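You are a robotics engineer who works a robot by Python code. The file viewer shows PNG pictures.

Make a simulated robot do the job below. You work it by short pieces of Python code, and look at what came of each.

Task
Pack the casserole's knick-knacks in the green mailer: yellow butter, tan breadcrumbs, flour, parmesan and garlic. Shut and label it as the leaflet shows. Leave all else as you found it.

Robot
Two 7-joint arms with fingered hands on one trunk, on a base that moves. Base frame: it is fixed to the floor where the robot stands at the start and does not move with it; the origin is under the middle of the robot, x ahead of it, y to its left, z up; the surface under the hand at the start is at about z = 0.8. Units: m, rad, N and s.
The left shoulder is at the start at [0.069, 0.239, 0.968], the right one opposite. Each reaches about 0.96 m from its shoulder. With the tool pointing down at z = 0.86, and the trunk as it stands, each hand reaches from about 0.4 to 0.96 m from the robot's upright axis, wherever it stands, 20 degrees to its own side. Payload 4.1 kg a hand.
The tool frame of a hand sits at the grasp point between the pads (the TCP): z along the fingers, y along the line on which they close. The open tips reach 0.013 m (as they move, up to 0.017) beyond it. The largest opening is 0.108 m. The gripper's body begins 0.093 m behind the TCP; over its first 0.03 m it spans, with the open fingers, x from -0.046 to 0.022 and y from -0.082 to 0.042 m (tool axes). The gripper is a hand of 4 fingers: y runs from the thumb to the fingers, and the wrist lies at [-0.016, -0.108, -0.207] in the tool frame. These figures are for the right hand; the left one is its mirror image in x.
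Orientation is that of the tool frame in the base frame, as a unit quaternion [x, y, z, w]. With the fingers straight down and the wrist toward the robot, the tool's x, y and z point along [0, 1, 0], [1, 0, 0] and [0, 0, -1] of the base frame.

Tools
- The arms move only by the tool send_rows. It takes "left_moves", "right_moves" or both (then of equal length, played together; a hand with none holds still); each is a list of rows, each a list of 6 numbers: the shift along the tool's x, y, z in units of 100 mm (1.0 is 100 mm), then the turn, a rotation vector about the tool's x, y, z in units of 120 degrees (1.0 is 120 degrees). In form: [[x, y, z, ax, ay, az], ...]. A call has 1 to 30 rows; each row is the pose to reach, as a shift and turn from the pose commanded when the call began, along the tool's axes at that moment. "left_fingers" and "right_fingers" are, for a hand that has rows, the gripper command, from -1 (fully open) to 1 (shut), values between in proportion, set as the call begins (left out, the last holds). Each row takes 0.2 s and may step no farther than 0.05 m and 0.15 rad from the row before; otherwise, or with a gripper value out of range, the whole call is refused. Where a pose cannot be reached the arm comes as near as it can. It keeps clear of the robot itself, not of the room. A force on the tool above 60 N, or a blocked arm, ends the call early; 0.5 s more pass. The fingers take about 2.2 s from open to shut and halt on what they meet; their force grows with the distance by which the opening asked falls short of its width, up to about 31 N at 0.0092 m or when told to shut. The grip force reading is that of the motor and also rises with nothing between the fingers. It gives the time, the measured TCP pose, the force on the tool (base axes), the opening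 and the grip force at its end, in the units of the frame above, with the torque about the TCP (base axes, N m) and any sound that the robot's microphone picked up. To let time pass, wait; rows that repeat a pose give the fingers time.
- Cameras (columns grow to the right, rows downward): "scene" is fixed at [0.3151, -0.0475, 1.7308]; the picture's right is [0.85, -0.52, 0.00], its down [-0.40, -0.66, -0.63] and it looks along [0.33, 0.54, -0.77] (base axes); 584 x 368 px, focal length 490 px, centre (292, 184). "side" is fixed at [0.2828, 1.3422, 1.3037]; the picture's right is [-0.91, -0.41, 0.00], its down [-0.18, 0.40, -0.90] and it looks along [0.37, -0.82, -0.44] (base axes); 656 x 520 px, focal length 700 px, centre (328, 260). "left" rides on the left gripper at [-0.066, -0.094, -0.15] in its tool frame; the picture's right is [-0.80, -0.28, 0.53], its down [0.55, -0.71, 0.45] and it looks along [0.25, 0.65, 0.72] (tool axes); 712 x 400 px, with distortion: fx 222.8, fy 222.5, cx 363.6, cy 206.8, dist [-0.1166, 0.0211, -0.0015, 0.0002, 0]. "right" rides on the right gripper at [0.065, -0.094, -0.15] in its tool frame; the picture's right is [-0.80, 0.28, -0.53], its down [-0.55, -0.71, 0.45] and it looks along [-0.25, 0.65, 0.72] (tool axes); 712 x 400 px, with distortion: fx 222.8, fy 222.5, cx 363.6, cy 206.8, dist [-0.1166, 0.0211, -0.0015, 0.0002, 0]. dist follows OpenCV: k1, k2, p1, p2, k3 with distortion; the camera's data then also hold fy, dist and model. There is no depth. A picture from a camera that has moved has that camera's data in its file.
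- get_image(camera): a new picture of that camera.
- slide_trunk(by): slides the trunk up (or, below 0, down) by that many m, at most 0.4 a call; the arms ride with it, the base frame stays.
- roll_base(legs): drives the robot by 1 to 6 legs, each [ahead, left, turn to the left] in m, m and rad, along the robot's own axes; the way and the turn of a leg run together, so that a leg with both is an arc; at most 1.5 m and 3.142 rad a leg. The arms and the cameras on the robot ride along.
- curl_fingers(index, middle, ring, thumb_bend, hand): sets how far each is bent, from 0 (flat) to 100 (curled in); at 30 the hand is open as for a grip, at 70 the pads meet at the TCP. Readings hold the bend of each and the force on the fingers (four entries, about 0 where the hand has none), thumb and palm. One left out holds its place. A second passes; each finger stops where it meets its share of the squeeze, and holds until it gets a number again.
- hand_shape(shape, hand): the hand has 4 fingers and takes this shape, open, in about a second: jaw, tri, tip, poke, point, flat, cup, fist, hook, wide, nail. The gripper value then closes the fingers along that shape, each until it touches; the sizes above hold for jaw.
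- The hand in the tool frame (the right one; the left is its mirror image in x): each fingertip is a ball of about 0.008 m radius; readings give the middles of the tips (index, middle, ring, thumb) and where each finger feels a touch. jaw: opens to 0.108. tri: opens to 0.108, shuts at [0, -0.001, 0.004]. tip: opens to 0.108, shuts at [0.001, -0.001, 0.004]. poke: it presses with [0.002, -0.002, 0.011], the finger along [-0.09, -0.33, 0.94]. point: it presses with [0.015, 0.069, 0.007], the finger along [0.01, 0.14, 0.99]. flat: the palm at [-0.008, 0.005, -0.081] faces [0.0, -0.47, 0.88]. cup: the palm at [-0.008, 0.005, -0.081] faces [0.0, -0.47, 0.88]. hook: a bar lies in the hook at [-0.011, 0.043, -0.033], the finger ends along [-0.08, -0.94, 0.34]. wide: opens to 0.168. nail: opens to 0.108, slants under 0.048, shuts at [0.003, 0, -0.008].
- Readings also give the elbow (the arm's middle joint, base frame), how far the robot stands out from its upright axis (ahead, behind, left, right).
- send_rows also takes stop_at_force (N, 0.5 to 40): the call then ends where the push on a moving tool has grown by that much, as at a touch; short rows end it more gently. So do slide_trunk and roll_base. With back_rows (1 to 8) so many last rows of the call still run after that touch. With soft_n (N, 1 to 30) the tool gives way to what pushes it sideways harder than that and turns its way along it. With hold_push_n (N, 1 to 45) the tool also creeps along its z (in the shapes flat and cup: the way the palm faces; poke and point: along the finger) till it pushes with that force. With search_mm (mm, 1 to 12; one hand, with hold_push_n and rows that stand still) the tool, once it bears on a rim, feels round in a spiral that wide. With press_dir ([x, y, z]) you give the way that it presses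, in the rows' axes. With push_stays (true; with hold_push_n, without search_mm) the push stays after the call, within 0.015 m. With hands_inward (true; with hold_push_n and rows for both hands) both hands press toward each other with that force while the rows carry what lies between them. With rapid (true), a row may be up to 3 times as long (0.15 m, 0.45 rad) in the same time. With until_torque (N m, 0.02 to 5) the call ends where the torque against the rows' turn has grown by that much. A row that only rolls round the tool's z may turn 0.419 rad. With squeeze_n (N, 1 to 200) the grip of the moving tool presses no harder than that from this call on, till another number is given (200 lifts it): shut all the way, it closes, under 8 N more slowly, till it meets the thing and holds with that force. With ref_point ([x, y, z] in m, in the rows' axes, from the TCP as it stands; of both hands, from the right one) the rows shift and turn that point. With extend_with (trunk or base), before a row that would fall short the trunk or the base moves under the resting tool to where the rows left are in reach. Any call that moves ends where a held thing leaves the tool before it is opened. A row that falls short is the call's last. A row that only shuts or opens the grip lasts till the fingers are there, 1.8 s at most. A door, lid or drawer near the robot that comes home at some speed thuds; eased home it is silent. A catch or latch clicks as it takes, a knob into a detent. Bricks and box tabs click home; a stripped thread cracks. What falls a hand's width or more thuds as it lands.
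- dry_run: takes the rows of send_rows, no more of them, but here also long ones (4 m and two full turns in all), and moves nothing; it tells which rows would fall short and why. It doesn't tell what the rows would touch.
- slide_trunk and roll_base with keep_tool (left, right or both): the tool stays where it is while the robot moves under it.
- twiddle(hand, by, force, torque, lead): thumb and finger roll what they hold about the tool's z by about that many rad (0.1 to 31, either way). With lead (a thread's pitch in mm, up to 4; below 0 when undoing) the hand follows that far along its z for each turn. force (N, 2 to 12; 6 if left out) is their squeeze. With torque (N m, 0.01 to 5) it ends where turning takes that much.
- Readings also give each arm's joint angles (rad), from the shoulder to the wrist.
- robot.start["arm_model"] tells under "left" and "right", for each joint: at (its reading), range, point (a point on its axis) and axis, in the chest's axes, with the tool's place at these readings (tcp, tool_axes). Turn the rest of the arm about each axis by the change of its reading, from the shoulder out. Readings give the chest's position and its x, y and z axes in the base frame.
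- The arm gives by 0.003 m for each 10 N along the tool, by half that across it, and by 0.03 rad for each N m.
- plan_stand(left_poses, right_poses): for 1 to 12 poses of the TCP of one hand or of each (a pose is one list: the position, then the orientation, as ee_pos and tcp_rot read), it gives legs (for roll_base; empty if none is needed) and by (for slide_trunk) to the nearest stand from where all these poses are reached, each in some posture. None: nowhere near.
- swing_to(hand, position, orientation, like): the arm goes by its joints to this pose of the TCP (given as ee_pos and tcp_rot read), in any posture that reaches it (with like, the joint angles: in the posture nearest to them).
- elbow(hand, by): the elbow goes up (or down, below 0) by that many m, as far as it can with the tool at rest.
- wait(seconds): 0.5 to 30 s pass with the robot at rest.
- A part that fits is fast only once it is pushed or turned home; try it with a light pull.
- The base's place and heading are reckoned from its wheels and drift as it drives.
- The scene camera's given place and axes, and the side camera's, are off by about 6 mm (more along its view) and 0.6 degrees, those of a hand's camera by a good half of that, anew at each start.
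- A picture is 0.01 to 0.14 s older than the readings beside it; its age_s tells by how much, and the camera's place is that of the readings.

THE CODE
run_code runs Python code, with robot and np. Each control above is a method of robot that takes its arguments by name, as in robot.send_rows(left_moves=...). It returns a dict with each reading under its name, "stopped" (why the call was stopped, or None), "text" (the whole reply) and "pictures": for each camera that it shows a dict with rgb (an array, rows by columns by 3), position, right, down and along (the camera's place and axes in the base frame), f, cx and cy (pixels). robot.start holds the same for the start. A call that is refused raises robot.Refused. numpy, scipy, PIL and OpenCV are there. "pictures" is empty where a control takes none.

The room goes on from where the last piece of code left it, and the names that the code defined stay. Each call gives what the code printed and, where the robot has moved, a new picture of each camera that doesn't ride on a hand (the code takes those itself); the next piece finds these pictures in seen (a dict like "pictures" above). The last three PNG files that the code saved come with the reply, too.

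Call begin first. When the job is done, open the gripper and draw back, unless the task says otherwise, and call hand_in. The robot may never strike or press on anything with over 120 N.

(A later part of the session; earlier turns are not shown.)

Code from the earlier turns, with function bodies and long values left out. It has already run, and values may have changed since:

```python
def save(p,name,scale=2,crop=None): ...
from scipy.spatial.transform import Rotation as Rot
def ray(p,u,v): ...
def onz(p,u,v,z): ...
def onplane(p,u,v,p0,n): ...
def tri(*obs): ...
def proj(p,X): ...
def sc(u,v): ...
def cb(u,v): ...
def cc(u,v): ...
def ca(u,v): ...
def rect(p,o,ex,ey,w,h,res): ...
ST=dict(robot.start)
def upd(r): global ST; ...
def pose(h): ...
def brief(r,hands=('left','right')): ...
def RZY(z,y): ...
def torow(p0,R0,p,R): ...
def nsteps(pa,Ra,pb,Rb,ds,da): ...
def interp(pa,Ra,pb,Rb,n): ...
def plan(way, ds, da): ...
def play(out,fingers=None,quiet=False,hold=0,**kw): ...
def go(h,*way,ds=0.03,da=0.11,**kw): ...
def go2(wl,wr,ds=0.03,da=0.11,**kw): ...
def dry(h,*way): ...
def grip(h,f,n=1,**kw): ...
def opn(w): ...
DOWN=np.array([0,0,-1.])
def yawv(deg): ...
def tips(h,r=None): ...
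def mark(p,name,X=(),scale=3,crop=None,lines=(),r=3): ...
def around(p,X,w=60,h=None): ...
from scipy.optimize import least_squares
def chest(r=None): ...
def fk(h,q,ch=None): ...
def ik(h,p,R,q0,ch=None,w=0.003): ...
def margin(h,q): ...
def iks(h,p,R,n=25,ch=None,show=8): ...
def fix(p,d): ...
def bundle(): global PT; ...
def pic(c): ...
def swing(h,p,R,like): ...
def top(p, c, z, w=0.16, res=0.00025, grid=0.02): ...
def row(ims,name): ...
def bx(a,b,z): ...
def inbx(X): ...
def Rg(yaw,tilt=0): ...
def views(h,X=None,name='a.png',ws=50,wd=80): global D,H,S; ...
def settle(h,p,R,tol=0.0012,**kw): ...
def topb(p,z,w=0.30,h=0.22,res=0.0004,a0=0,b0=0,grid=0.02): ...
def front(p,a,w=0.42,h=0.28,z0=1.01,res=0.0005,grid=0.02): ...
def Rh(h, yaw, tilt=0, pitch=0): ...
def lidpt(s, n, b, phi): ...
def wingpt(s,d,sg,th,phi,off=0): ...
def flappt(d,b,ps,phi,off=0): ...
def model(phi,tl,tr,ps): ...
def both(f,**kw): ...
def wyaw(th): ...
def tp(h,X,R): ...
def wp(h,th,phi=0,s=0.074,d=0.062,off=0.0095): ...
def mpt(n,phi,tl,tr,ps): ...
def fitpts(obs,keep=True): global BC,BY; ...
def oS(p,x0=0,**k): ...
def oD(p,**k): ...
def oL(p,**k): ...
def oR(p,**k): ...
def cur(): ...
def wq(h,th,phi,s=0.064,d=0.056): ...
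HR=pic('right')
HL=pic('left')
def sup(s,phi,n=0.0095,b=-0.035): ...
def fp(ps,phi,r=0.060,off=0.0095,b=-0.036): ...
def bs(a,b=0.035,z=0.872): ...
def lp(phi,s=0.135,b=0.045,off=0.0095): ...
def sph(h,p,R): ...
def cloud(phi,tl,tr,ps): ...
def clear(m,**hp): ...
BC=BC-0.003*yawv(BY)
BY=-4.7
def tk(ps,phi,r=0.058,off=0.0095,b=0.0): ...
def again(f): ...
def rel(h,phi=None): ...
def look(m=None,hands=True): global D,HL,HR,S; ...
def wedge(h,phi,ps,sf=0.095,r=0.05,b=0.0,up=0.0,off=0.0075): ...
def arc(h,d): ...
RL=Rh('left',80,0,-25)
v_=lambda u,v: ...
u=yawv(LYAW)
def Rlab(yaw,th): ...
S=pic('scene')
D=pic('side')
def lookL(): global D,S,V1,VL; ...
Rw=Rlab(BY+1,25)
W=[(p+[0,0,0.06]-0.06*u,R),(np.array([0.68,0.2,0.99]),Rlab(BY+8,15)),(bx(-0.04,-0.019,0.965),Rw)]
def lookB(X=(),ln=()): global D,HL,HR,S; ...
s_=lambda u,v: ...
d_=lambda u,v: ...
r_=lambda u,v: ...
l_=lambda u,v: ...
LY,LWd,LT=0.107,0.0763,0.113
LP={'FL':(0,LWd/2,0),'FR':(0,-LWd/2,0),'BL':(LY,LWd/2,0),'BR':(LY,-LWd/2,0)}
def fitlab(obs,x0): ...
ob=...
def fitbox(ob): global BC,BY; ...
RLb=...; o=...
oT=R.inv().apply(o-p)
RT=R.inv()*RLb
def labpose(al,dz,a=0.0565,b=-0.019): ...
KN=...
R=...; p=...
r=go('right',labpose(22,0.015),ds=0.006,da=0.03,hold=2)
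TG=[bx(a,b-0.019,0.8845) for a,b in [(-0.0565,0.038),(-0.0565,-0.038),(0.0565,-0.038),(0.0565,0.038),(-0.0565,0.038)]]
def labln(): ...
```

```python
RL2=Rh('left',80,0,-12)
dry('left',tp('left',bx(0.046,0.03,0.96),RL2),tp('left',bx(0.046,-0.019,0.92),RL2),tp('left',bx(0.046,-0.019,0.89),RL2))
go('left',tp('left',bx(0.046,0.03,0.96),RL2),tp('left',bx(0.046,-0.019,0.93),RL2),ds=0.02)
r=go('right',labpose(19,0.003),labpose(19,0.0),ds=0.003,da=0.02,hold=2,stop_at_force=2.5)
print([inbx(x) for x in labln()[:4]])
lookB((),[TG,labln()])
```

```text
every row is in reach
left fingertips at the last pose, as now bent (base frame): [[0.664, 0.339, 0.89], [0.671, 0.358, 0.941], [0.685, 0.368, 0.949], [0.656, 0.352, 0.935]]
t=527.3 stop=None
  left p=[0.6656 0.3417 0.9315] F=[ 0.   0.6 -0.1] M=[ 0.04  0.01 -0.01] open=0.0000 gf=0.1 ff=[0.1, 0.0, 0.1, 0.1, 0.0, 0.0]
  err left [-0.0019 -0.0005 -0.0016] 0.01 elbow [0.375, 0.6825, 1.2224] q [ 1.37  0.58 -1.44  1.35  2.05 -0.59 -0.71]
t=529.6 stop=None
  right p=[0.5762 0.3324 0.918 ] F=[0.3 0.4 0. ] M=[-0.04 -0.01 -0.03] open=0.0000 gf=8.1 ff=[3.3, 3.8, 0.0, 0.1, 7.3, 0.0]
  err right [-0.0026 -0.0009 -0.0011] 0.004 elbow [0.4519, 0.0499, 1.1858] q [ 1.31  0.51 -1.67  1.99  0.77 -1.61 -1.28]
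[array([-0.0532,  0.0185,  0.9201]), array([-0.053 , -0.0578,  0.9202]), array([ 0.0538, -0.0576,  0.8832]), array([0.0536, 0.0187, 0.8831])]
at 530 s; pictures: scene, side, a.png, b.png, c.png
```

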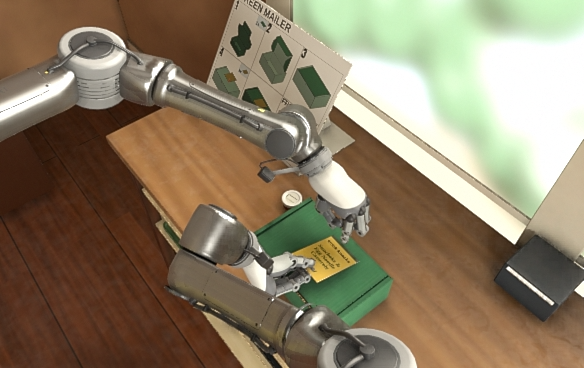

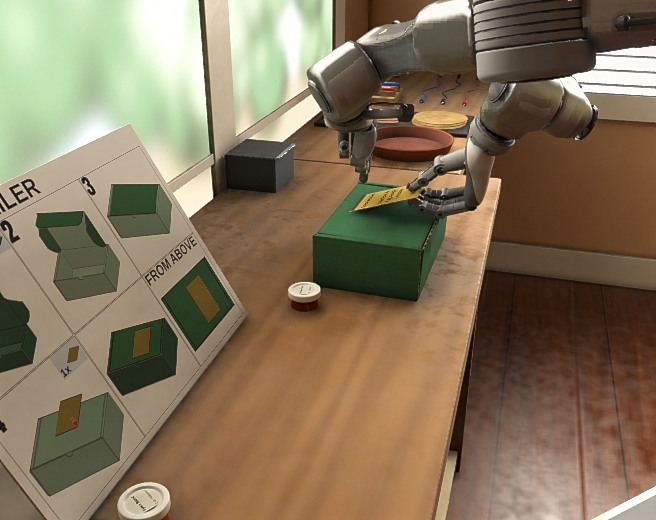

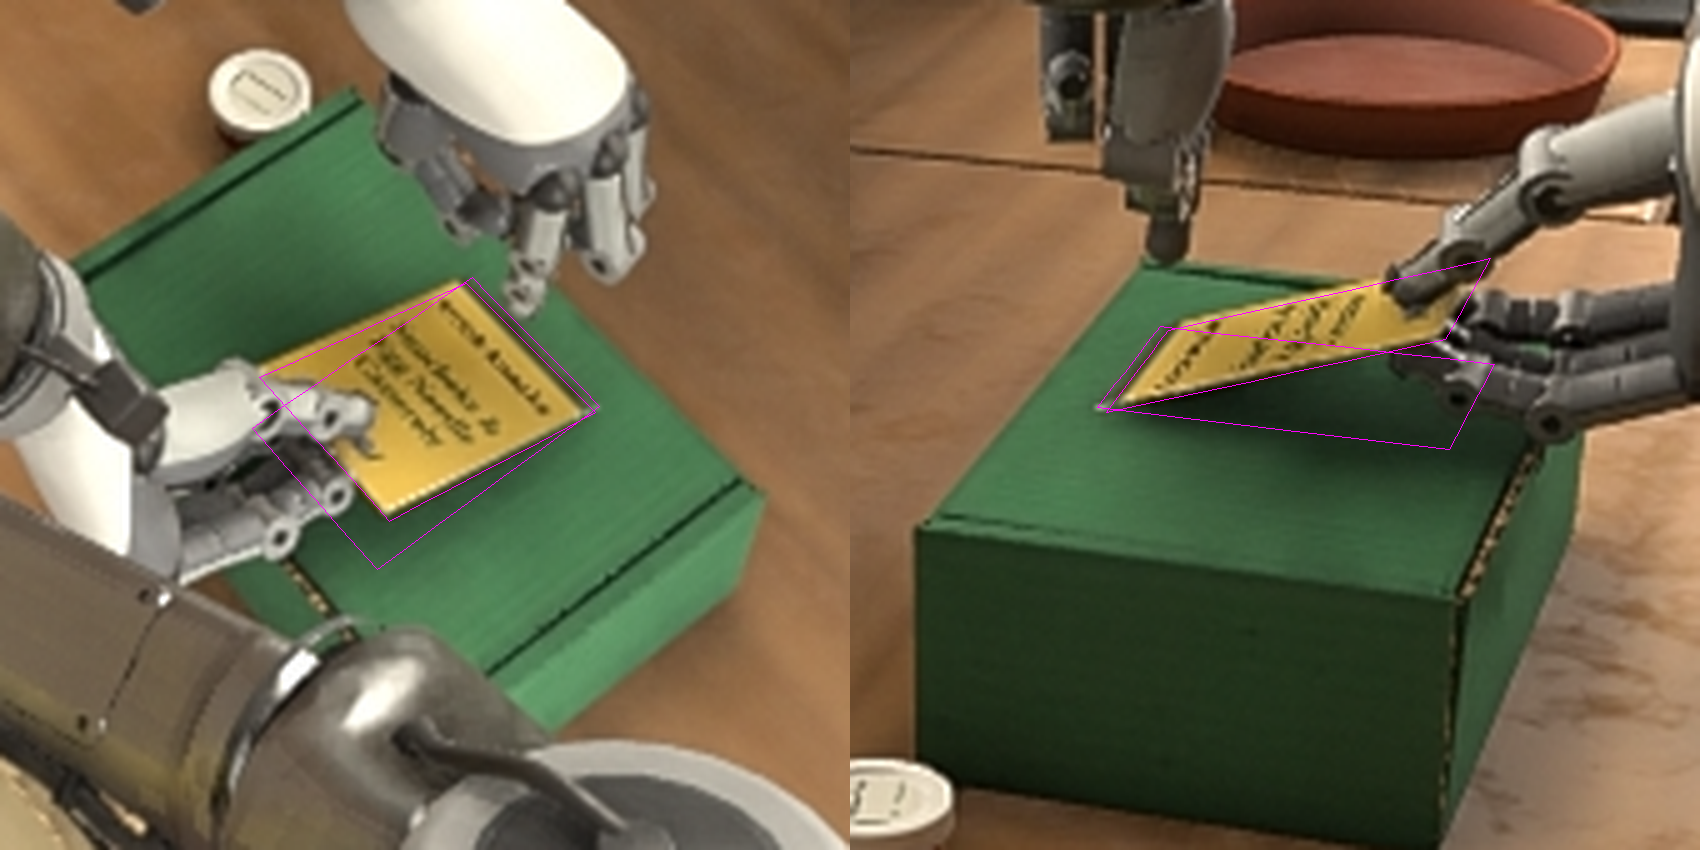

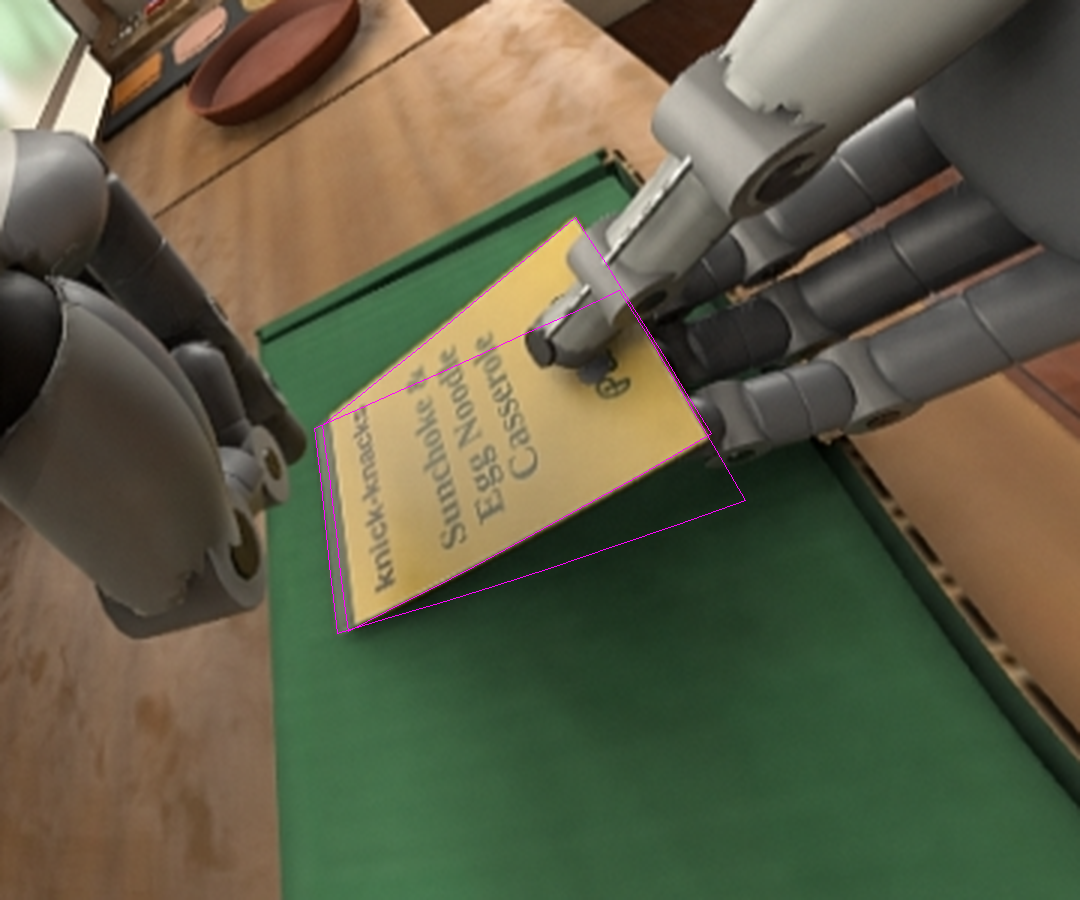

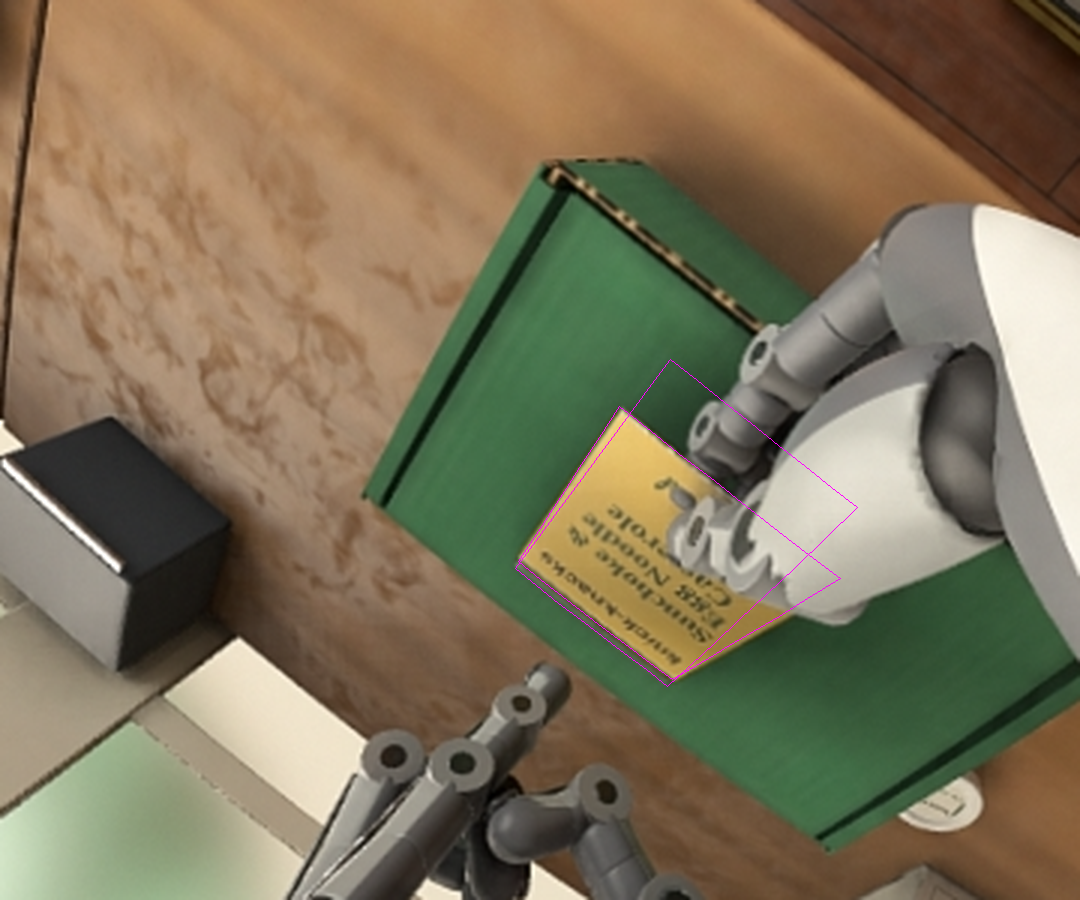

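```python
go('left',tp('left',bx(0.044,-0.019,0.903),RL2),ds=0.005,hold=2,quiet=True);print(inbx(tips('left')[0]))
r=upd(robot.send_rows(left_moves=[[0]*6]*10,hold_push_n=2,push_stays=True,press_dir=list(map(float,pose('left')[1].inv().apply(DOWN)))));brief(r)
print(inbx(tips('left')[0]),r['text'].split('\n')[-1])
lookB((),[TG])
```

```text
[ 0.0434 -0.021   0.9046]
t=534.2 stop=None
  left p=[0.6657 0.3423 0.9006] F=[ 1.2 -0.7  1.7] M=[-0.01  0.01 -0.01] open=0.0000 gf=0.0 ff=[2.6, 0.1, 0.1, 0.0, 0.0, 0.0]
  right p=[0.576  0.3324 0.918 ] F=[0.  0.1 0.1] M=[0.   0.01 0.  ] open=0.0000 gf=8.0 ff=[3.5, 3.9, 0.0, 0.0, 7.2, 0.1]
[ 0.0436 -0.0192  0.8985] chest axes: [[0.9916, 0.1293, -0.0048], [-0.1293, 0.9916, -0.0002], [0.0048, 0.0008, 1.0]]
at 534 s; pictures: scene, side, a.png, b.png, c.png
```

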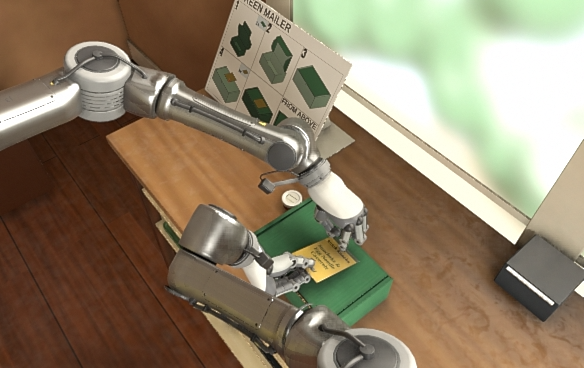

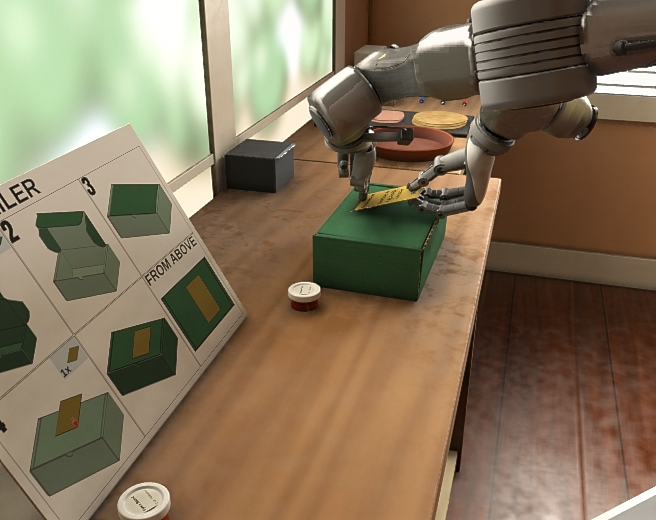

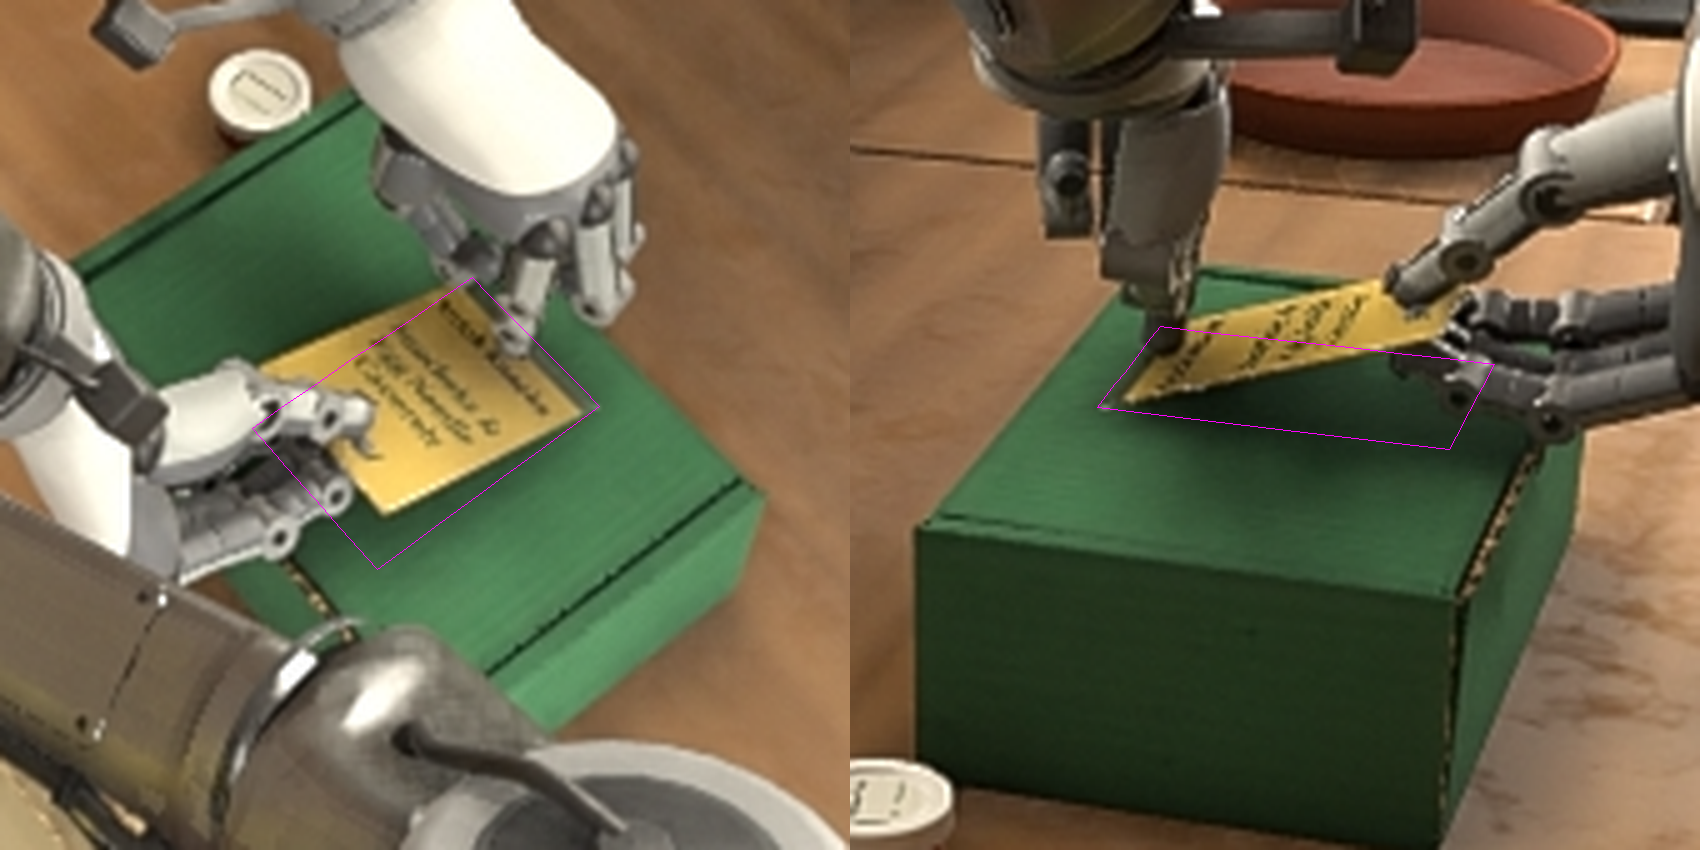

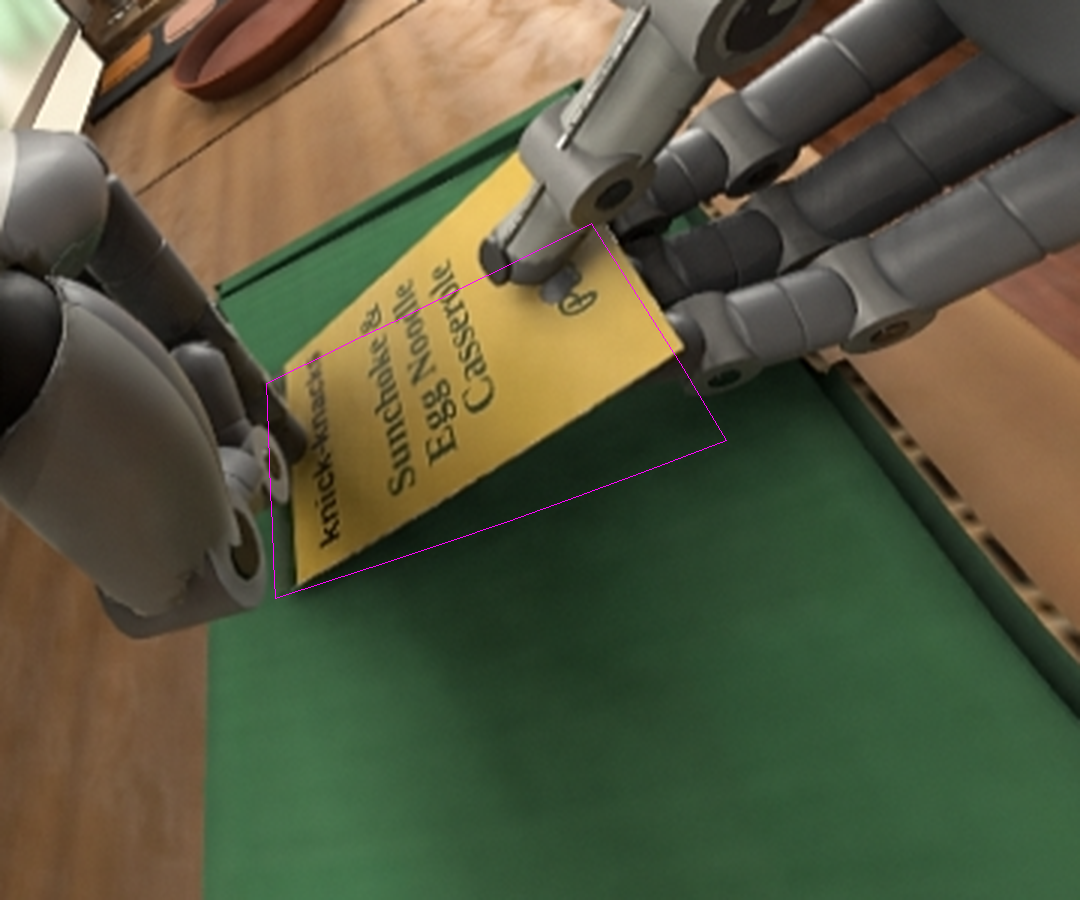

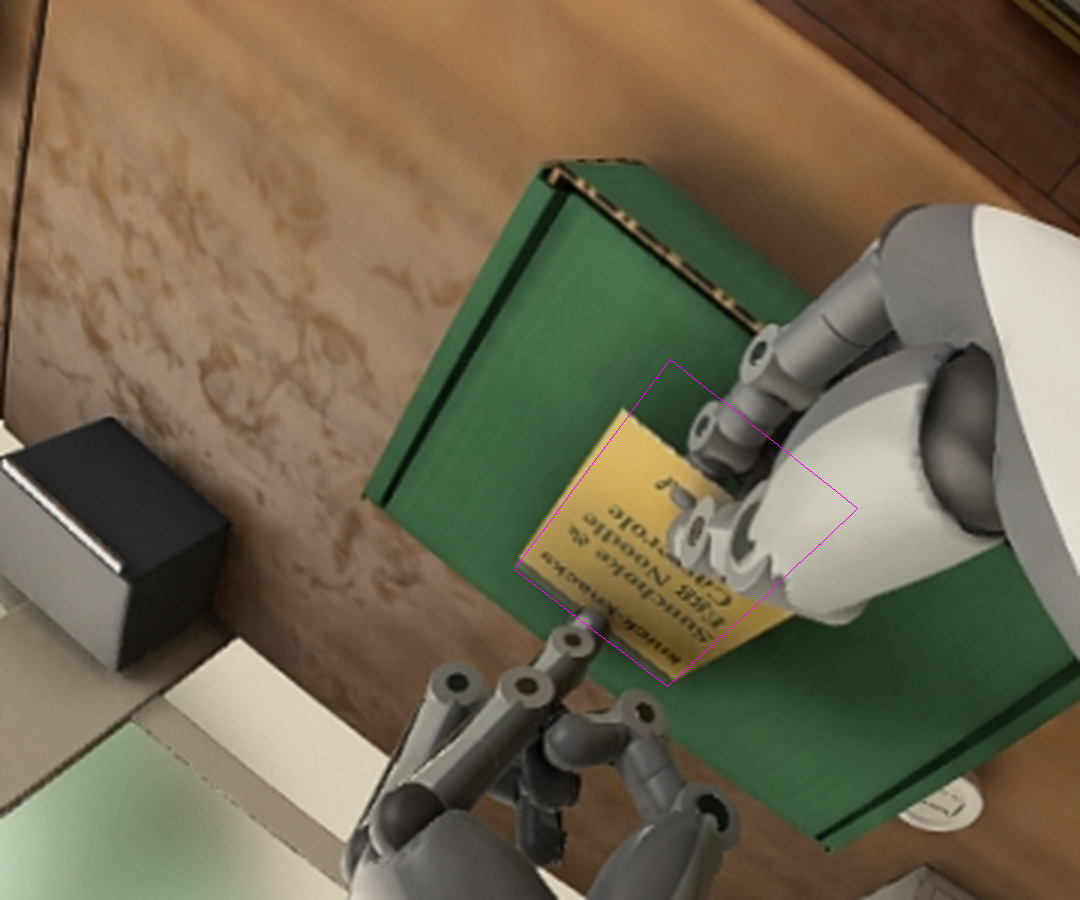

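```python
p,R=pose('right')
r=again(lambda: go('right',(p+[0,0,0.003],R),fingers=opn(0.012),hold=3))
brief(r,('left',));print([inbx(t) for t in tips('right')],inbx(tips('left')[0]))
r=again(lambda: go('right',(p+[0,0,0.002]-0.035*yawv(BY),R),ds=0.0025,hold=4))
brief(r,('left',));print([inbx(t) for t in tips('right')],inbx(tips('left')[0]),[l for l in r['text'].split('\n') if 'sound' in l])
lookB((),[TG])
```

```text
t=535.5 stop=None
  right p=[0.5769 0.334  0.9221] F=[ 0.2  0.6 -0.4] M=[-0.01  0.   -0.01] open=0.0120 gf=0.1 ff=[0.1, 0.0, 0.0, 0.0, 0.0, 0.1]
  err right [0.0009 0.0016 0.0011] 0.0 elbow [0.4546, 0.0474, 1.1893] q [ 1.32  0.51 -1.67  2.    0.78 -1.62 -1.28]
t=535.5 stop=None
  left p=[0.6653 0.3424 0.9005] F=[1.1 0.8 2. ] M=[ 0.    0.02 -0.02] open=0.0000 gf=0.1 ff=[0.9, 0.0, 0.0, 0.0, 0.0, 0.0]
[array([-0.0456, -0.0282,  0.9091]), array([-0.0445, -0.0113,  0.9058]), array([-0.048 ,  0.007 ,  0.9029]), array([-0.0343, -0.0146,  0.9342])] [ 0.0448 -0.0213  0.8967]
t=539.8 stop=None
  right p=[0.5416 0.329  0.9192] F=[-0.5  0.1  0.4] M=[-0.02 -0.01  0.03] open=0.0120 gf=0.0 ff=[0.0, 0.0, 0.0, 0.1, 0.1, 0.1]
  err right [ 0.0004  0.0004 -0.0008] 0.0 elbow [0.4511, 0.0487, 1.1806] q [ 1.3   0.51 -1.69  2.09  0.76 -1.68 -1.2 ]
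t=539.8 stop=None
  left p=[0.6653 0.3429 0.8955] F=[-0.5 -0.4  0.6] M=[-0.03  0.01 -0.03] open=0.0000 gf=0.1 ff=[0.7, 0.1, 0.0, 0.0, 0.0, 0.0]
[array([-0.0811, -0.03  ,  0.907 ]), array([-0.0802, -0.0124,  0.9029]), array([-0.0837,  0.0059,  0.9   ]), array([-0.0699, -0.0154,  0.9314])] [ 0.043  -0.0178  0.8918] []
at 540 s; pictures: scene, side, a.png, b.png, c.png
```

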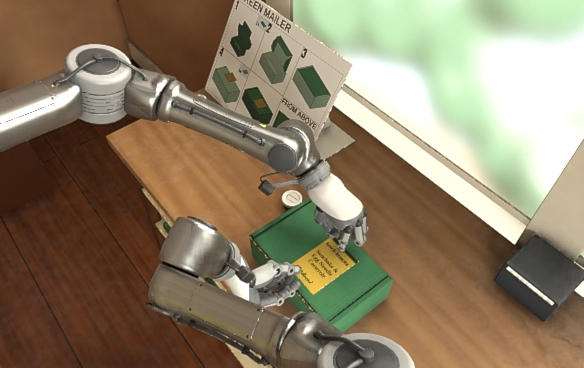

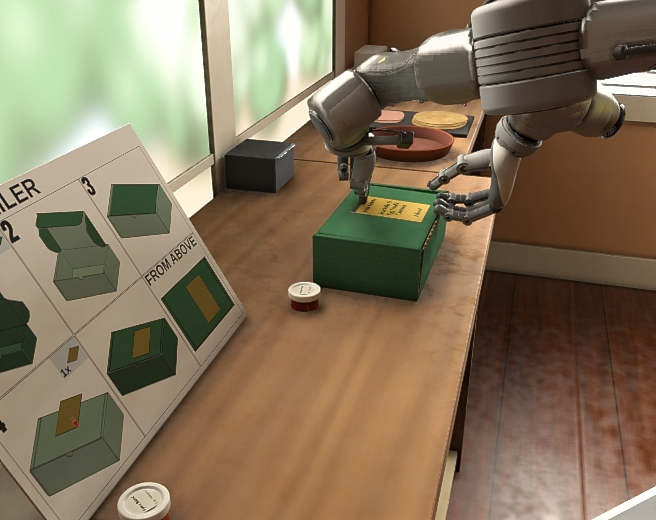

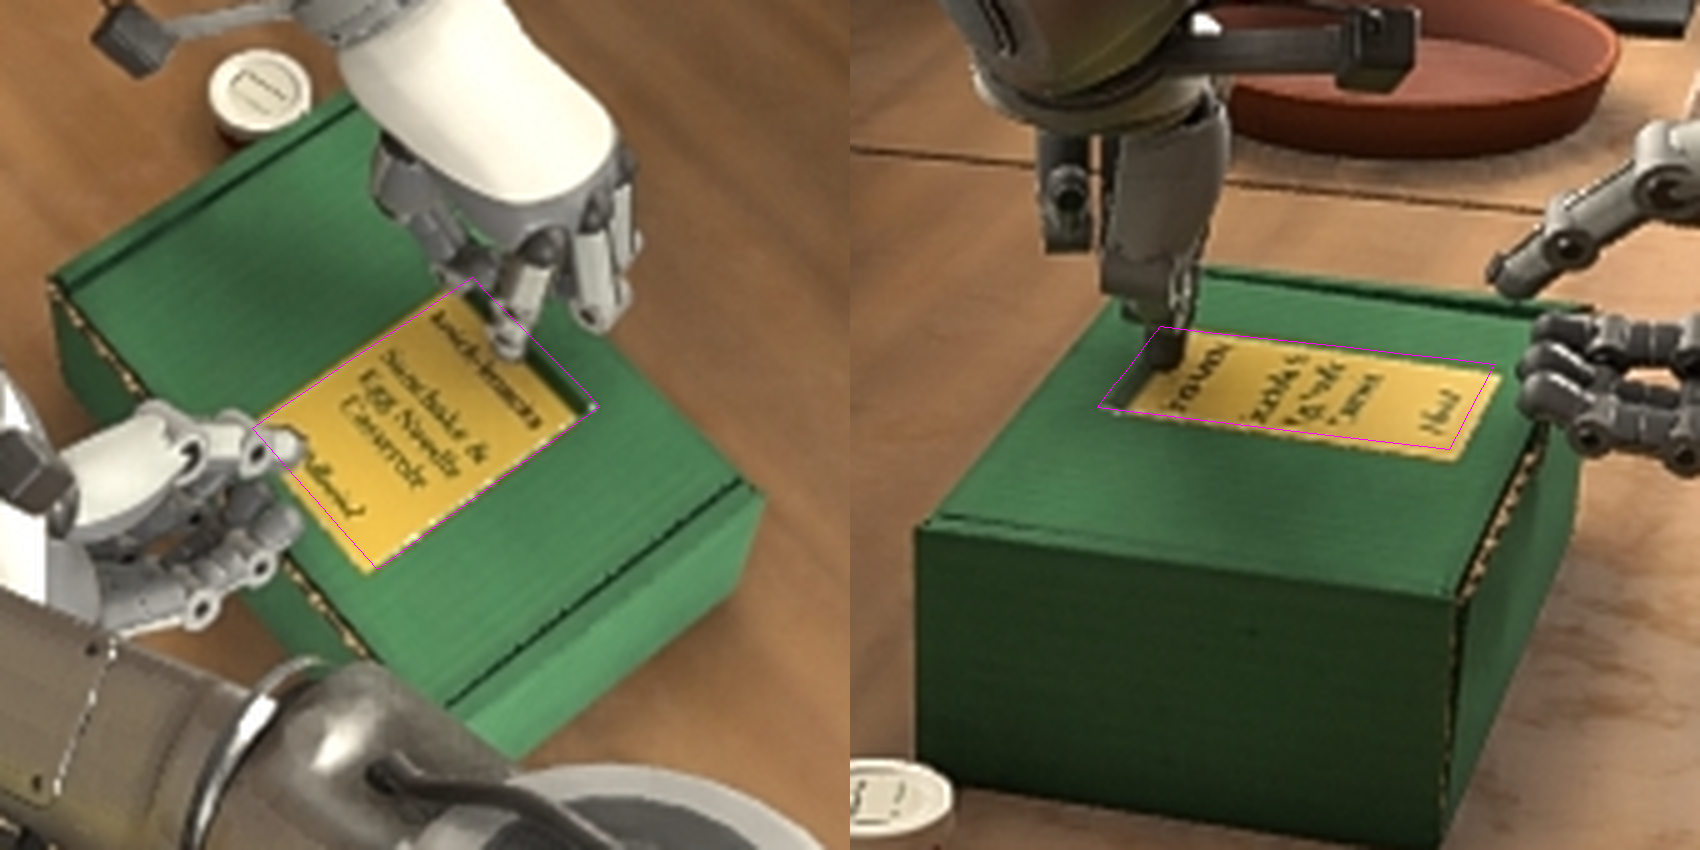

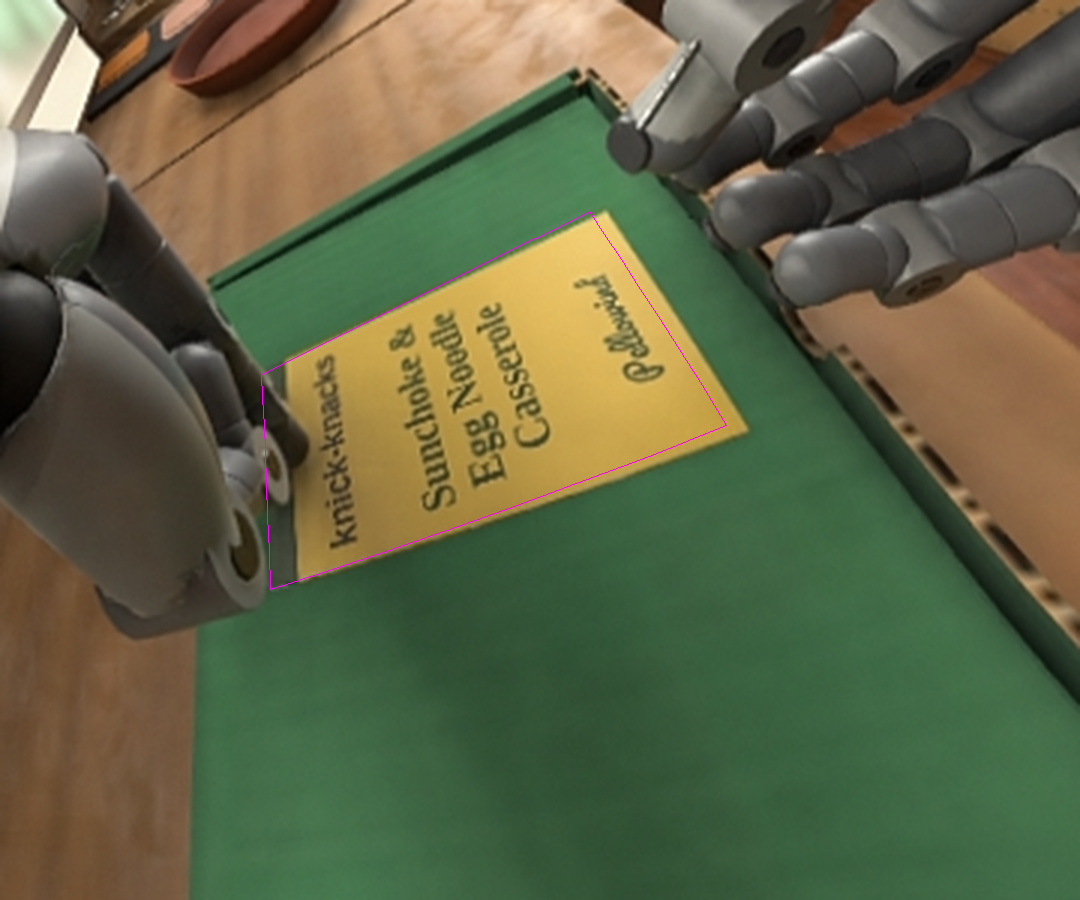

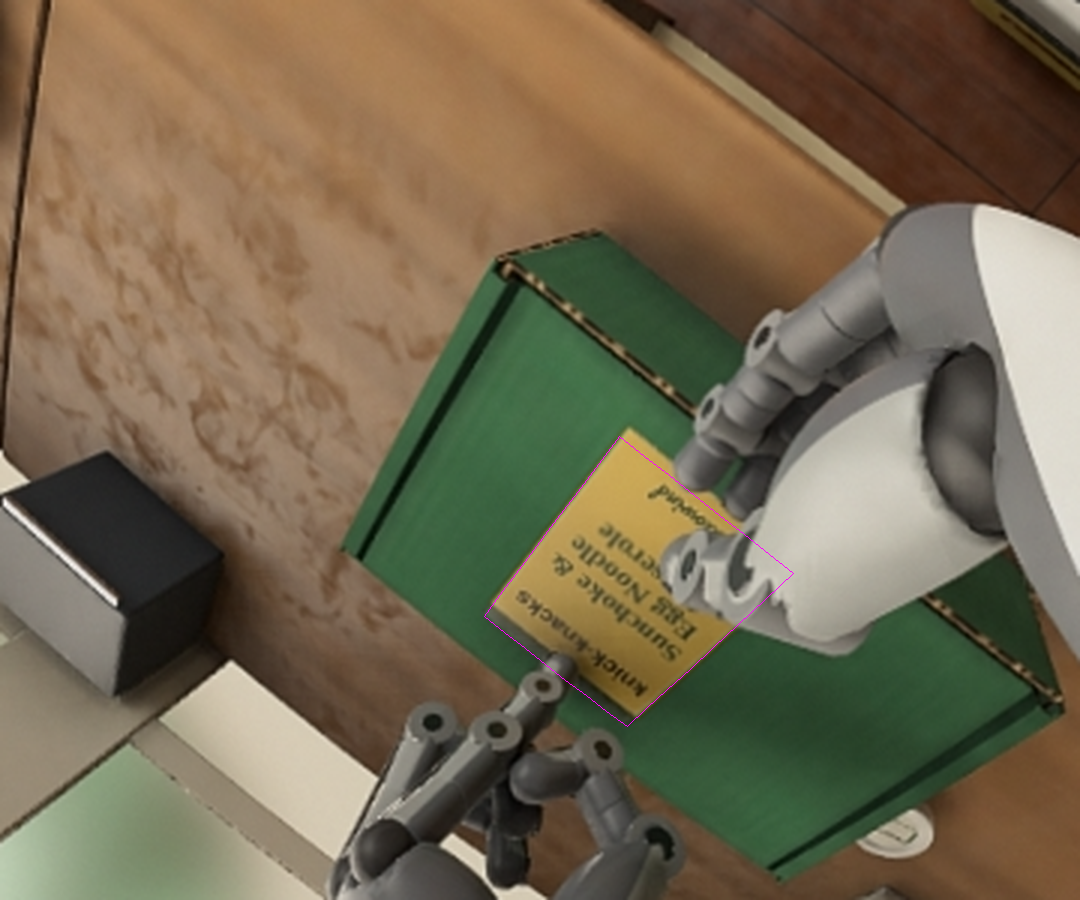

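```python
p,R=pose('right')
W=[(p+[0,-0.02,0.05],R),(np.array([0.62,0.10,1.05]),Rlab(BY+5,20))]
dry('right',*W)
go('right',*W,ds=0.025)
def press(a,b,F=7,n=9):
    go('left',tp('left',bx(a,b,0.904),RL2),ds=0.012,quiet=True)
    go('left',tp('left',bx(a,b,0.895),RL2),ds=0.004,quiet=True,hold=1)
    r=upd(robot.send_rows(left_moves=[[0]*6]*n,hold_push_n=F,press_dir=list(map(float,pose('left')[1].inv().apply(DOWN)))))
    print(a,b,inbx(tips('left')[0]),r['left_wrist_force'],r['left_mean force'],r['left_finger forces'][0],r['stopped'],[l for l in r['text'].split('\n') if 'sound' in l])
    go('left',(pose('left')[0]+[0,0,0.013],None),ds=0.005,quiet=True)
go('left',(pose('left')[0]+[0,0,0.013],None),ds=0.005,quiet=True)
press(0,-0.019,7,12)
lookB((),[TG])
```

```text
every row is in reach
right fingertips at the last pose, as now bent (base frame): [[0.621, 0.092, 1.037], [0.617, 0.109, 1.037], [0.61, 0.126, 1.038], [0.628, 0.102, 1.064]]
t=543.6 stop=None
  right p=[0.6194 0.0998 1.0507] F=[-0.5  0.  -0.5] M=[-0.03 -0.02  0.01] open=0.0120 gf=0.1 ff=[0.0, 0.1, 0.0, 0.1, 0.1, 0.0]
  err right [-0.0006 -0.0002  0.0007] 0.01 elbow [0.3174, -0.215, 1.3001] q [ 1.26  1.37 -1.52  2.37  0.77 -1.1  -1.68]
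0 -0.019 [-0.0009 -0.0194  0.8912] [-2.2, 1.0, 5.3] [-1.03, 0.2, 5.88] 5.2 None []
at 551 s; pictures: scene, side, a.png, b.png, c.png
```

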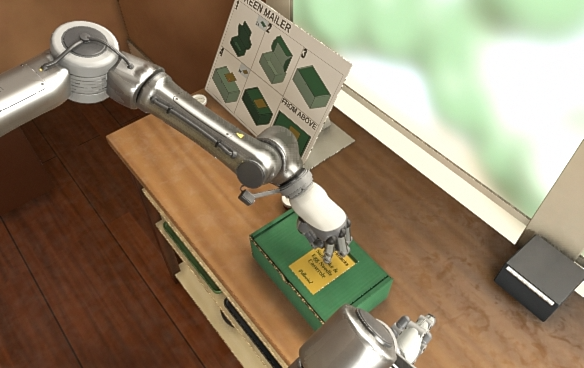

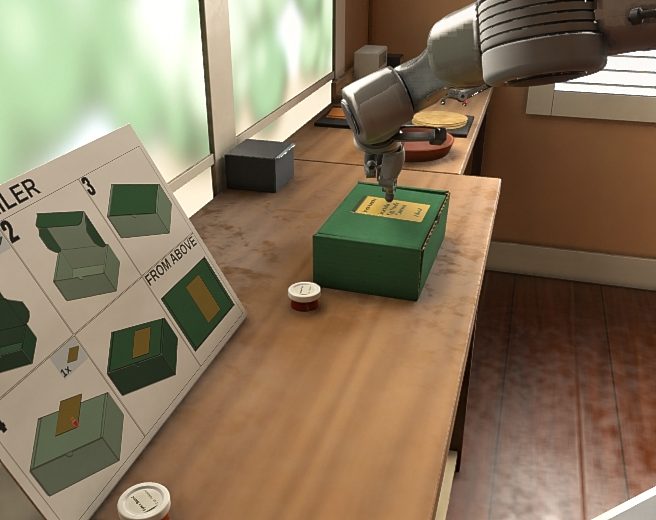

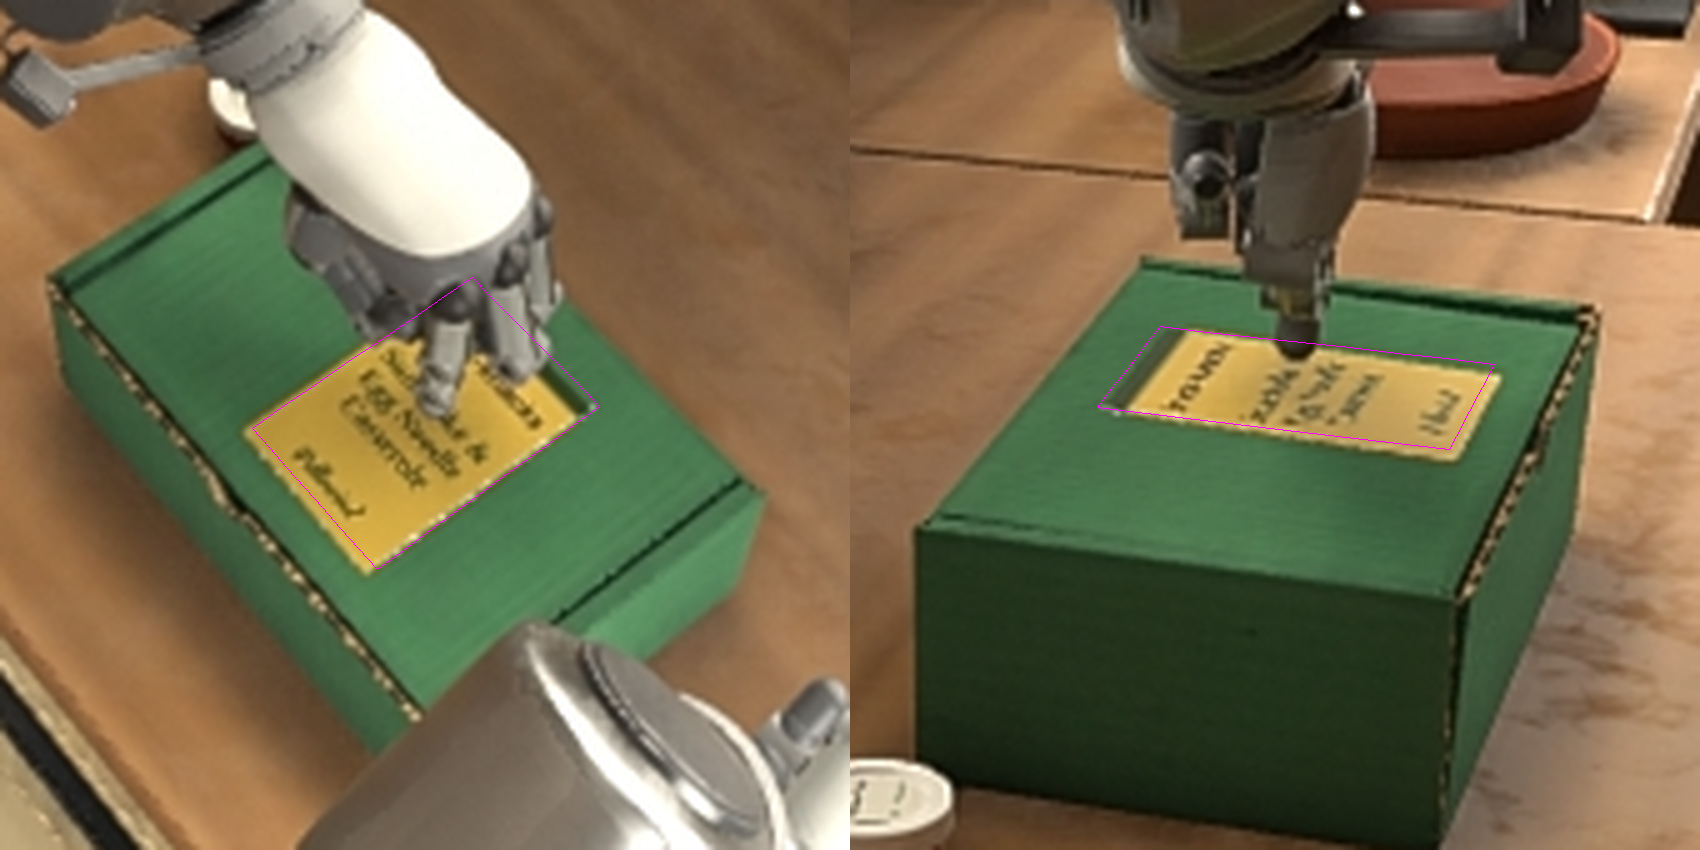

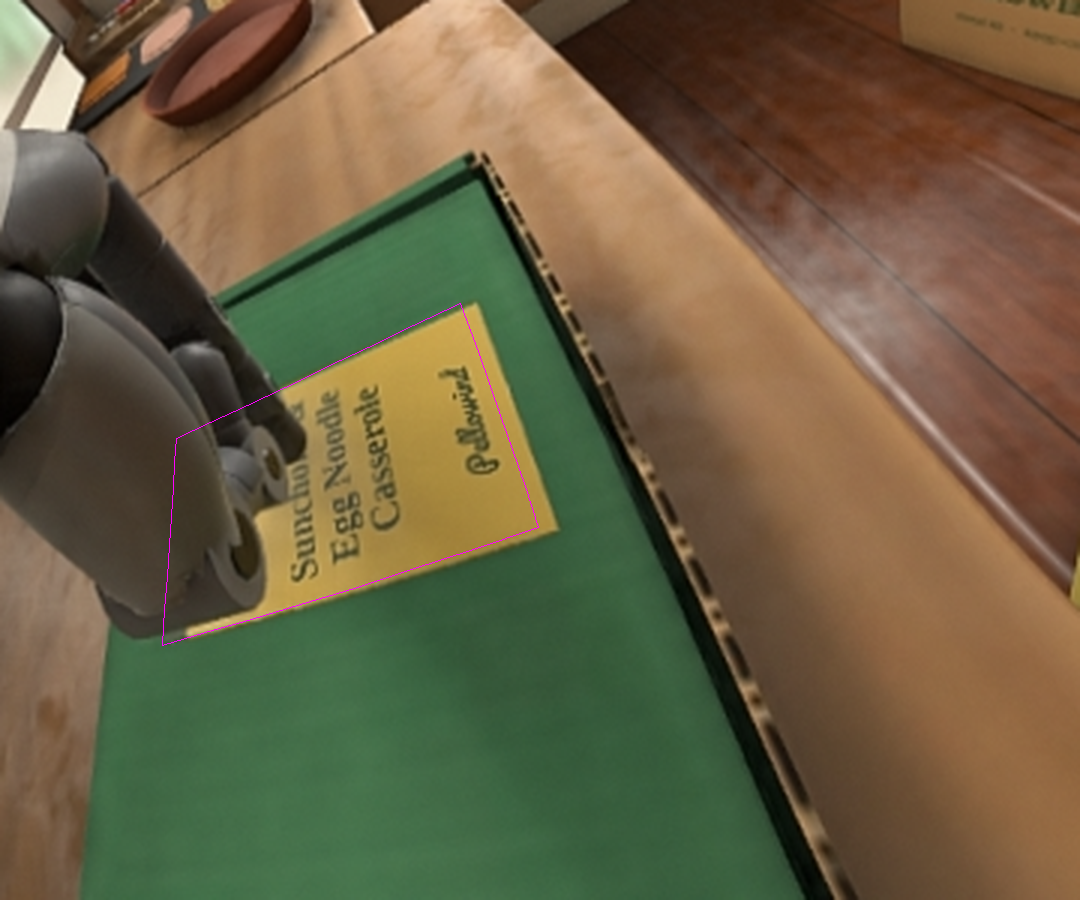

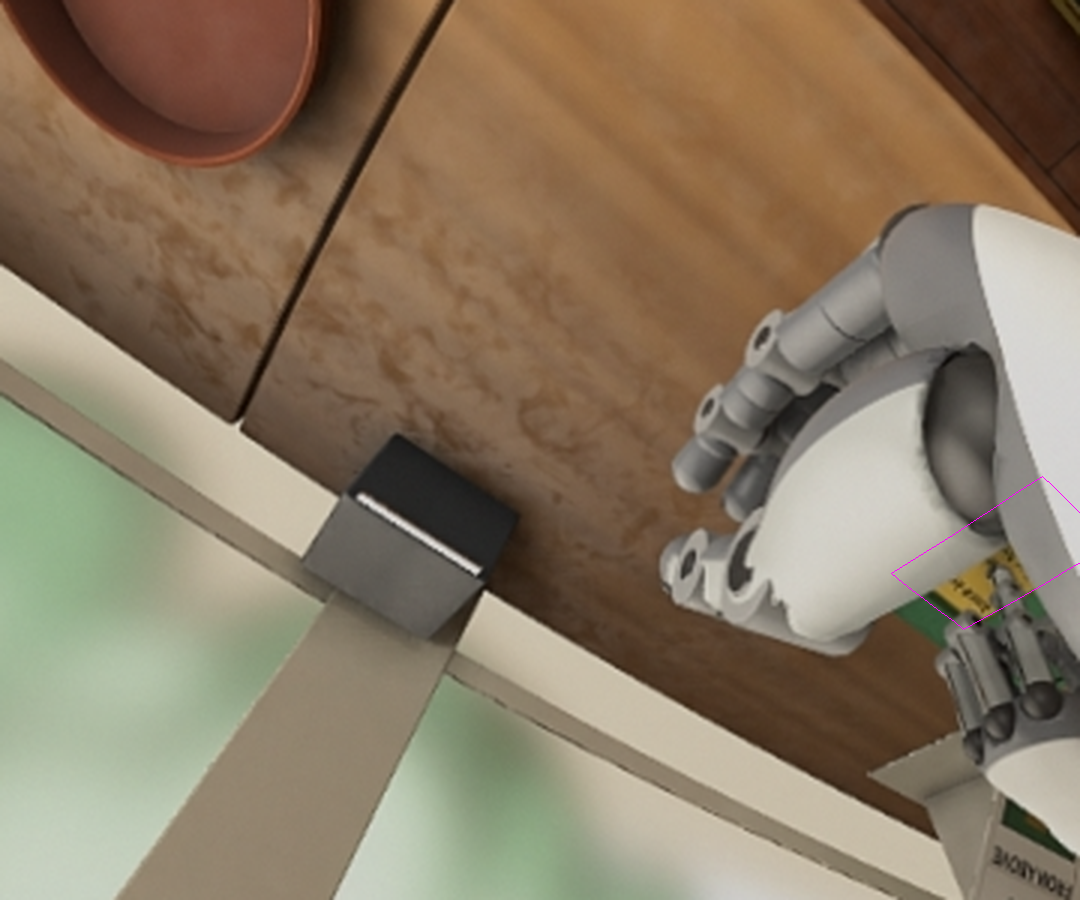

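```python
for a,b in [(0.04,0.005),(0.04,-0.019),(0.04,-0.043),(0.0,-0.043),(-0.044,-0.043),(-0.044,-0.019),(-0.044,0.005),(0.0,0.005)]:
    press(a,b,8,9)
press(-0.002,-0.019,11,12)
lookB((),[TG])
```

```text
0.04 0.005 [0.0407 0.0049 0.8928] [-0.8, 0.5, 7.7] [0.53, 0.24, 7.14] 8.2 None []
0.04 -0.019 [ 0.0392 -0.019   0.8932] [-1.3, 0.7, 8.0] [-0.61, 0.18, 6.78] 8.4 None []
0.04 -0.043 [ 0.0405 -0.0422  0.8923] [-0.8, 1.9, 6.8] [-0.83, 0.08, 6.89] 7.4 None []
0.0 -0.043 [ 0.0003 -0.0448  0.8913] [-1.8, 1.4, 9.6] [-0.63, 0.35, 7.41] 9.6 None []
-0.044 -0.043 [-0.044  -0.0446  0.8909] [-0.4, 0.3, 9.0] [-0.69, 0.18, 6.35] 8.6 None []
-0.044 -0.019 [-0.043  -0.0188  0.8885] [0.4, -1.6, 7.0] [-0.01, -0.24, 6.67] 6.5 None []
-0.044 0.005 [-0.0455  0.0039  0.8897] [-2.2, 0.7, 7.3] [-1.03, -0.08, 6.47] 6.6 None []
0.0 0.005 [-0.      0.0047  0.8917] [-0.8, 0.0, 7.9] [-0.2, -0.46, 6.82] 7.7 None []
-0.002 -0.019 [-0.0017 -0.0205  0.8933] [-1.4, 1.2, 11.0] [-2.32, 0.09, 10.12] 11.4 None []
at 601 s; pictures: scene, side, a.png, b.png, c.png
```

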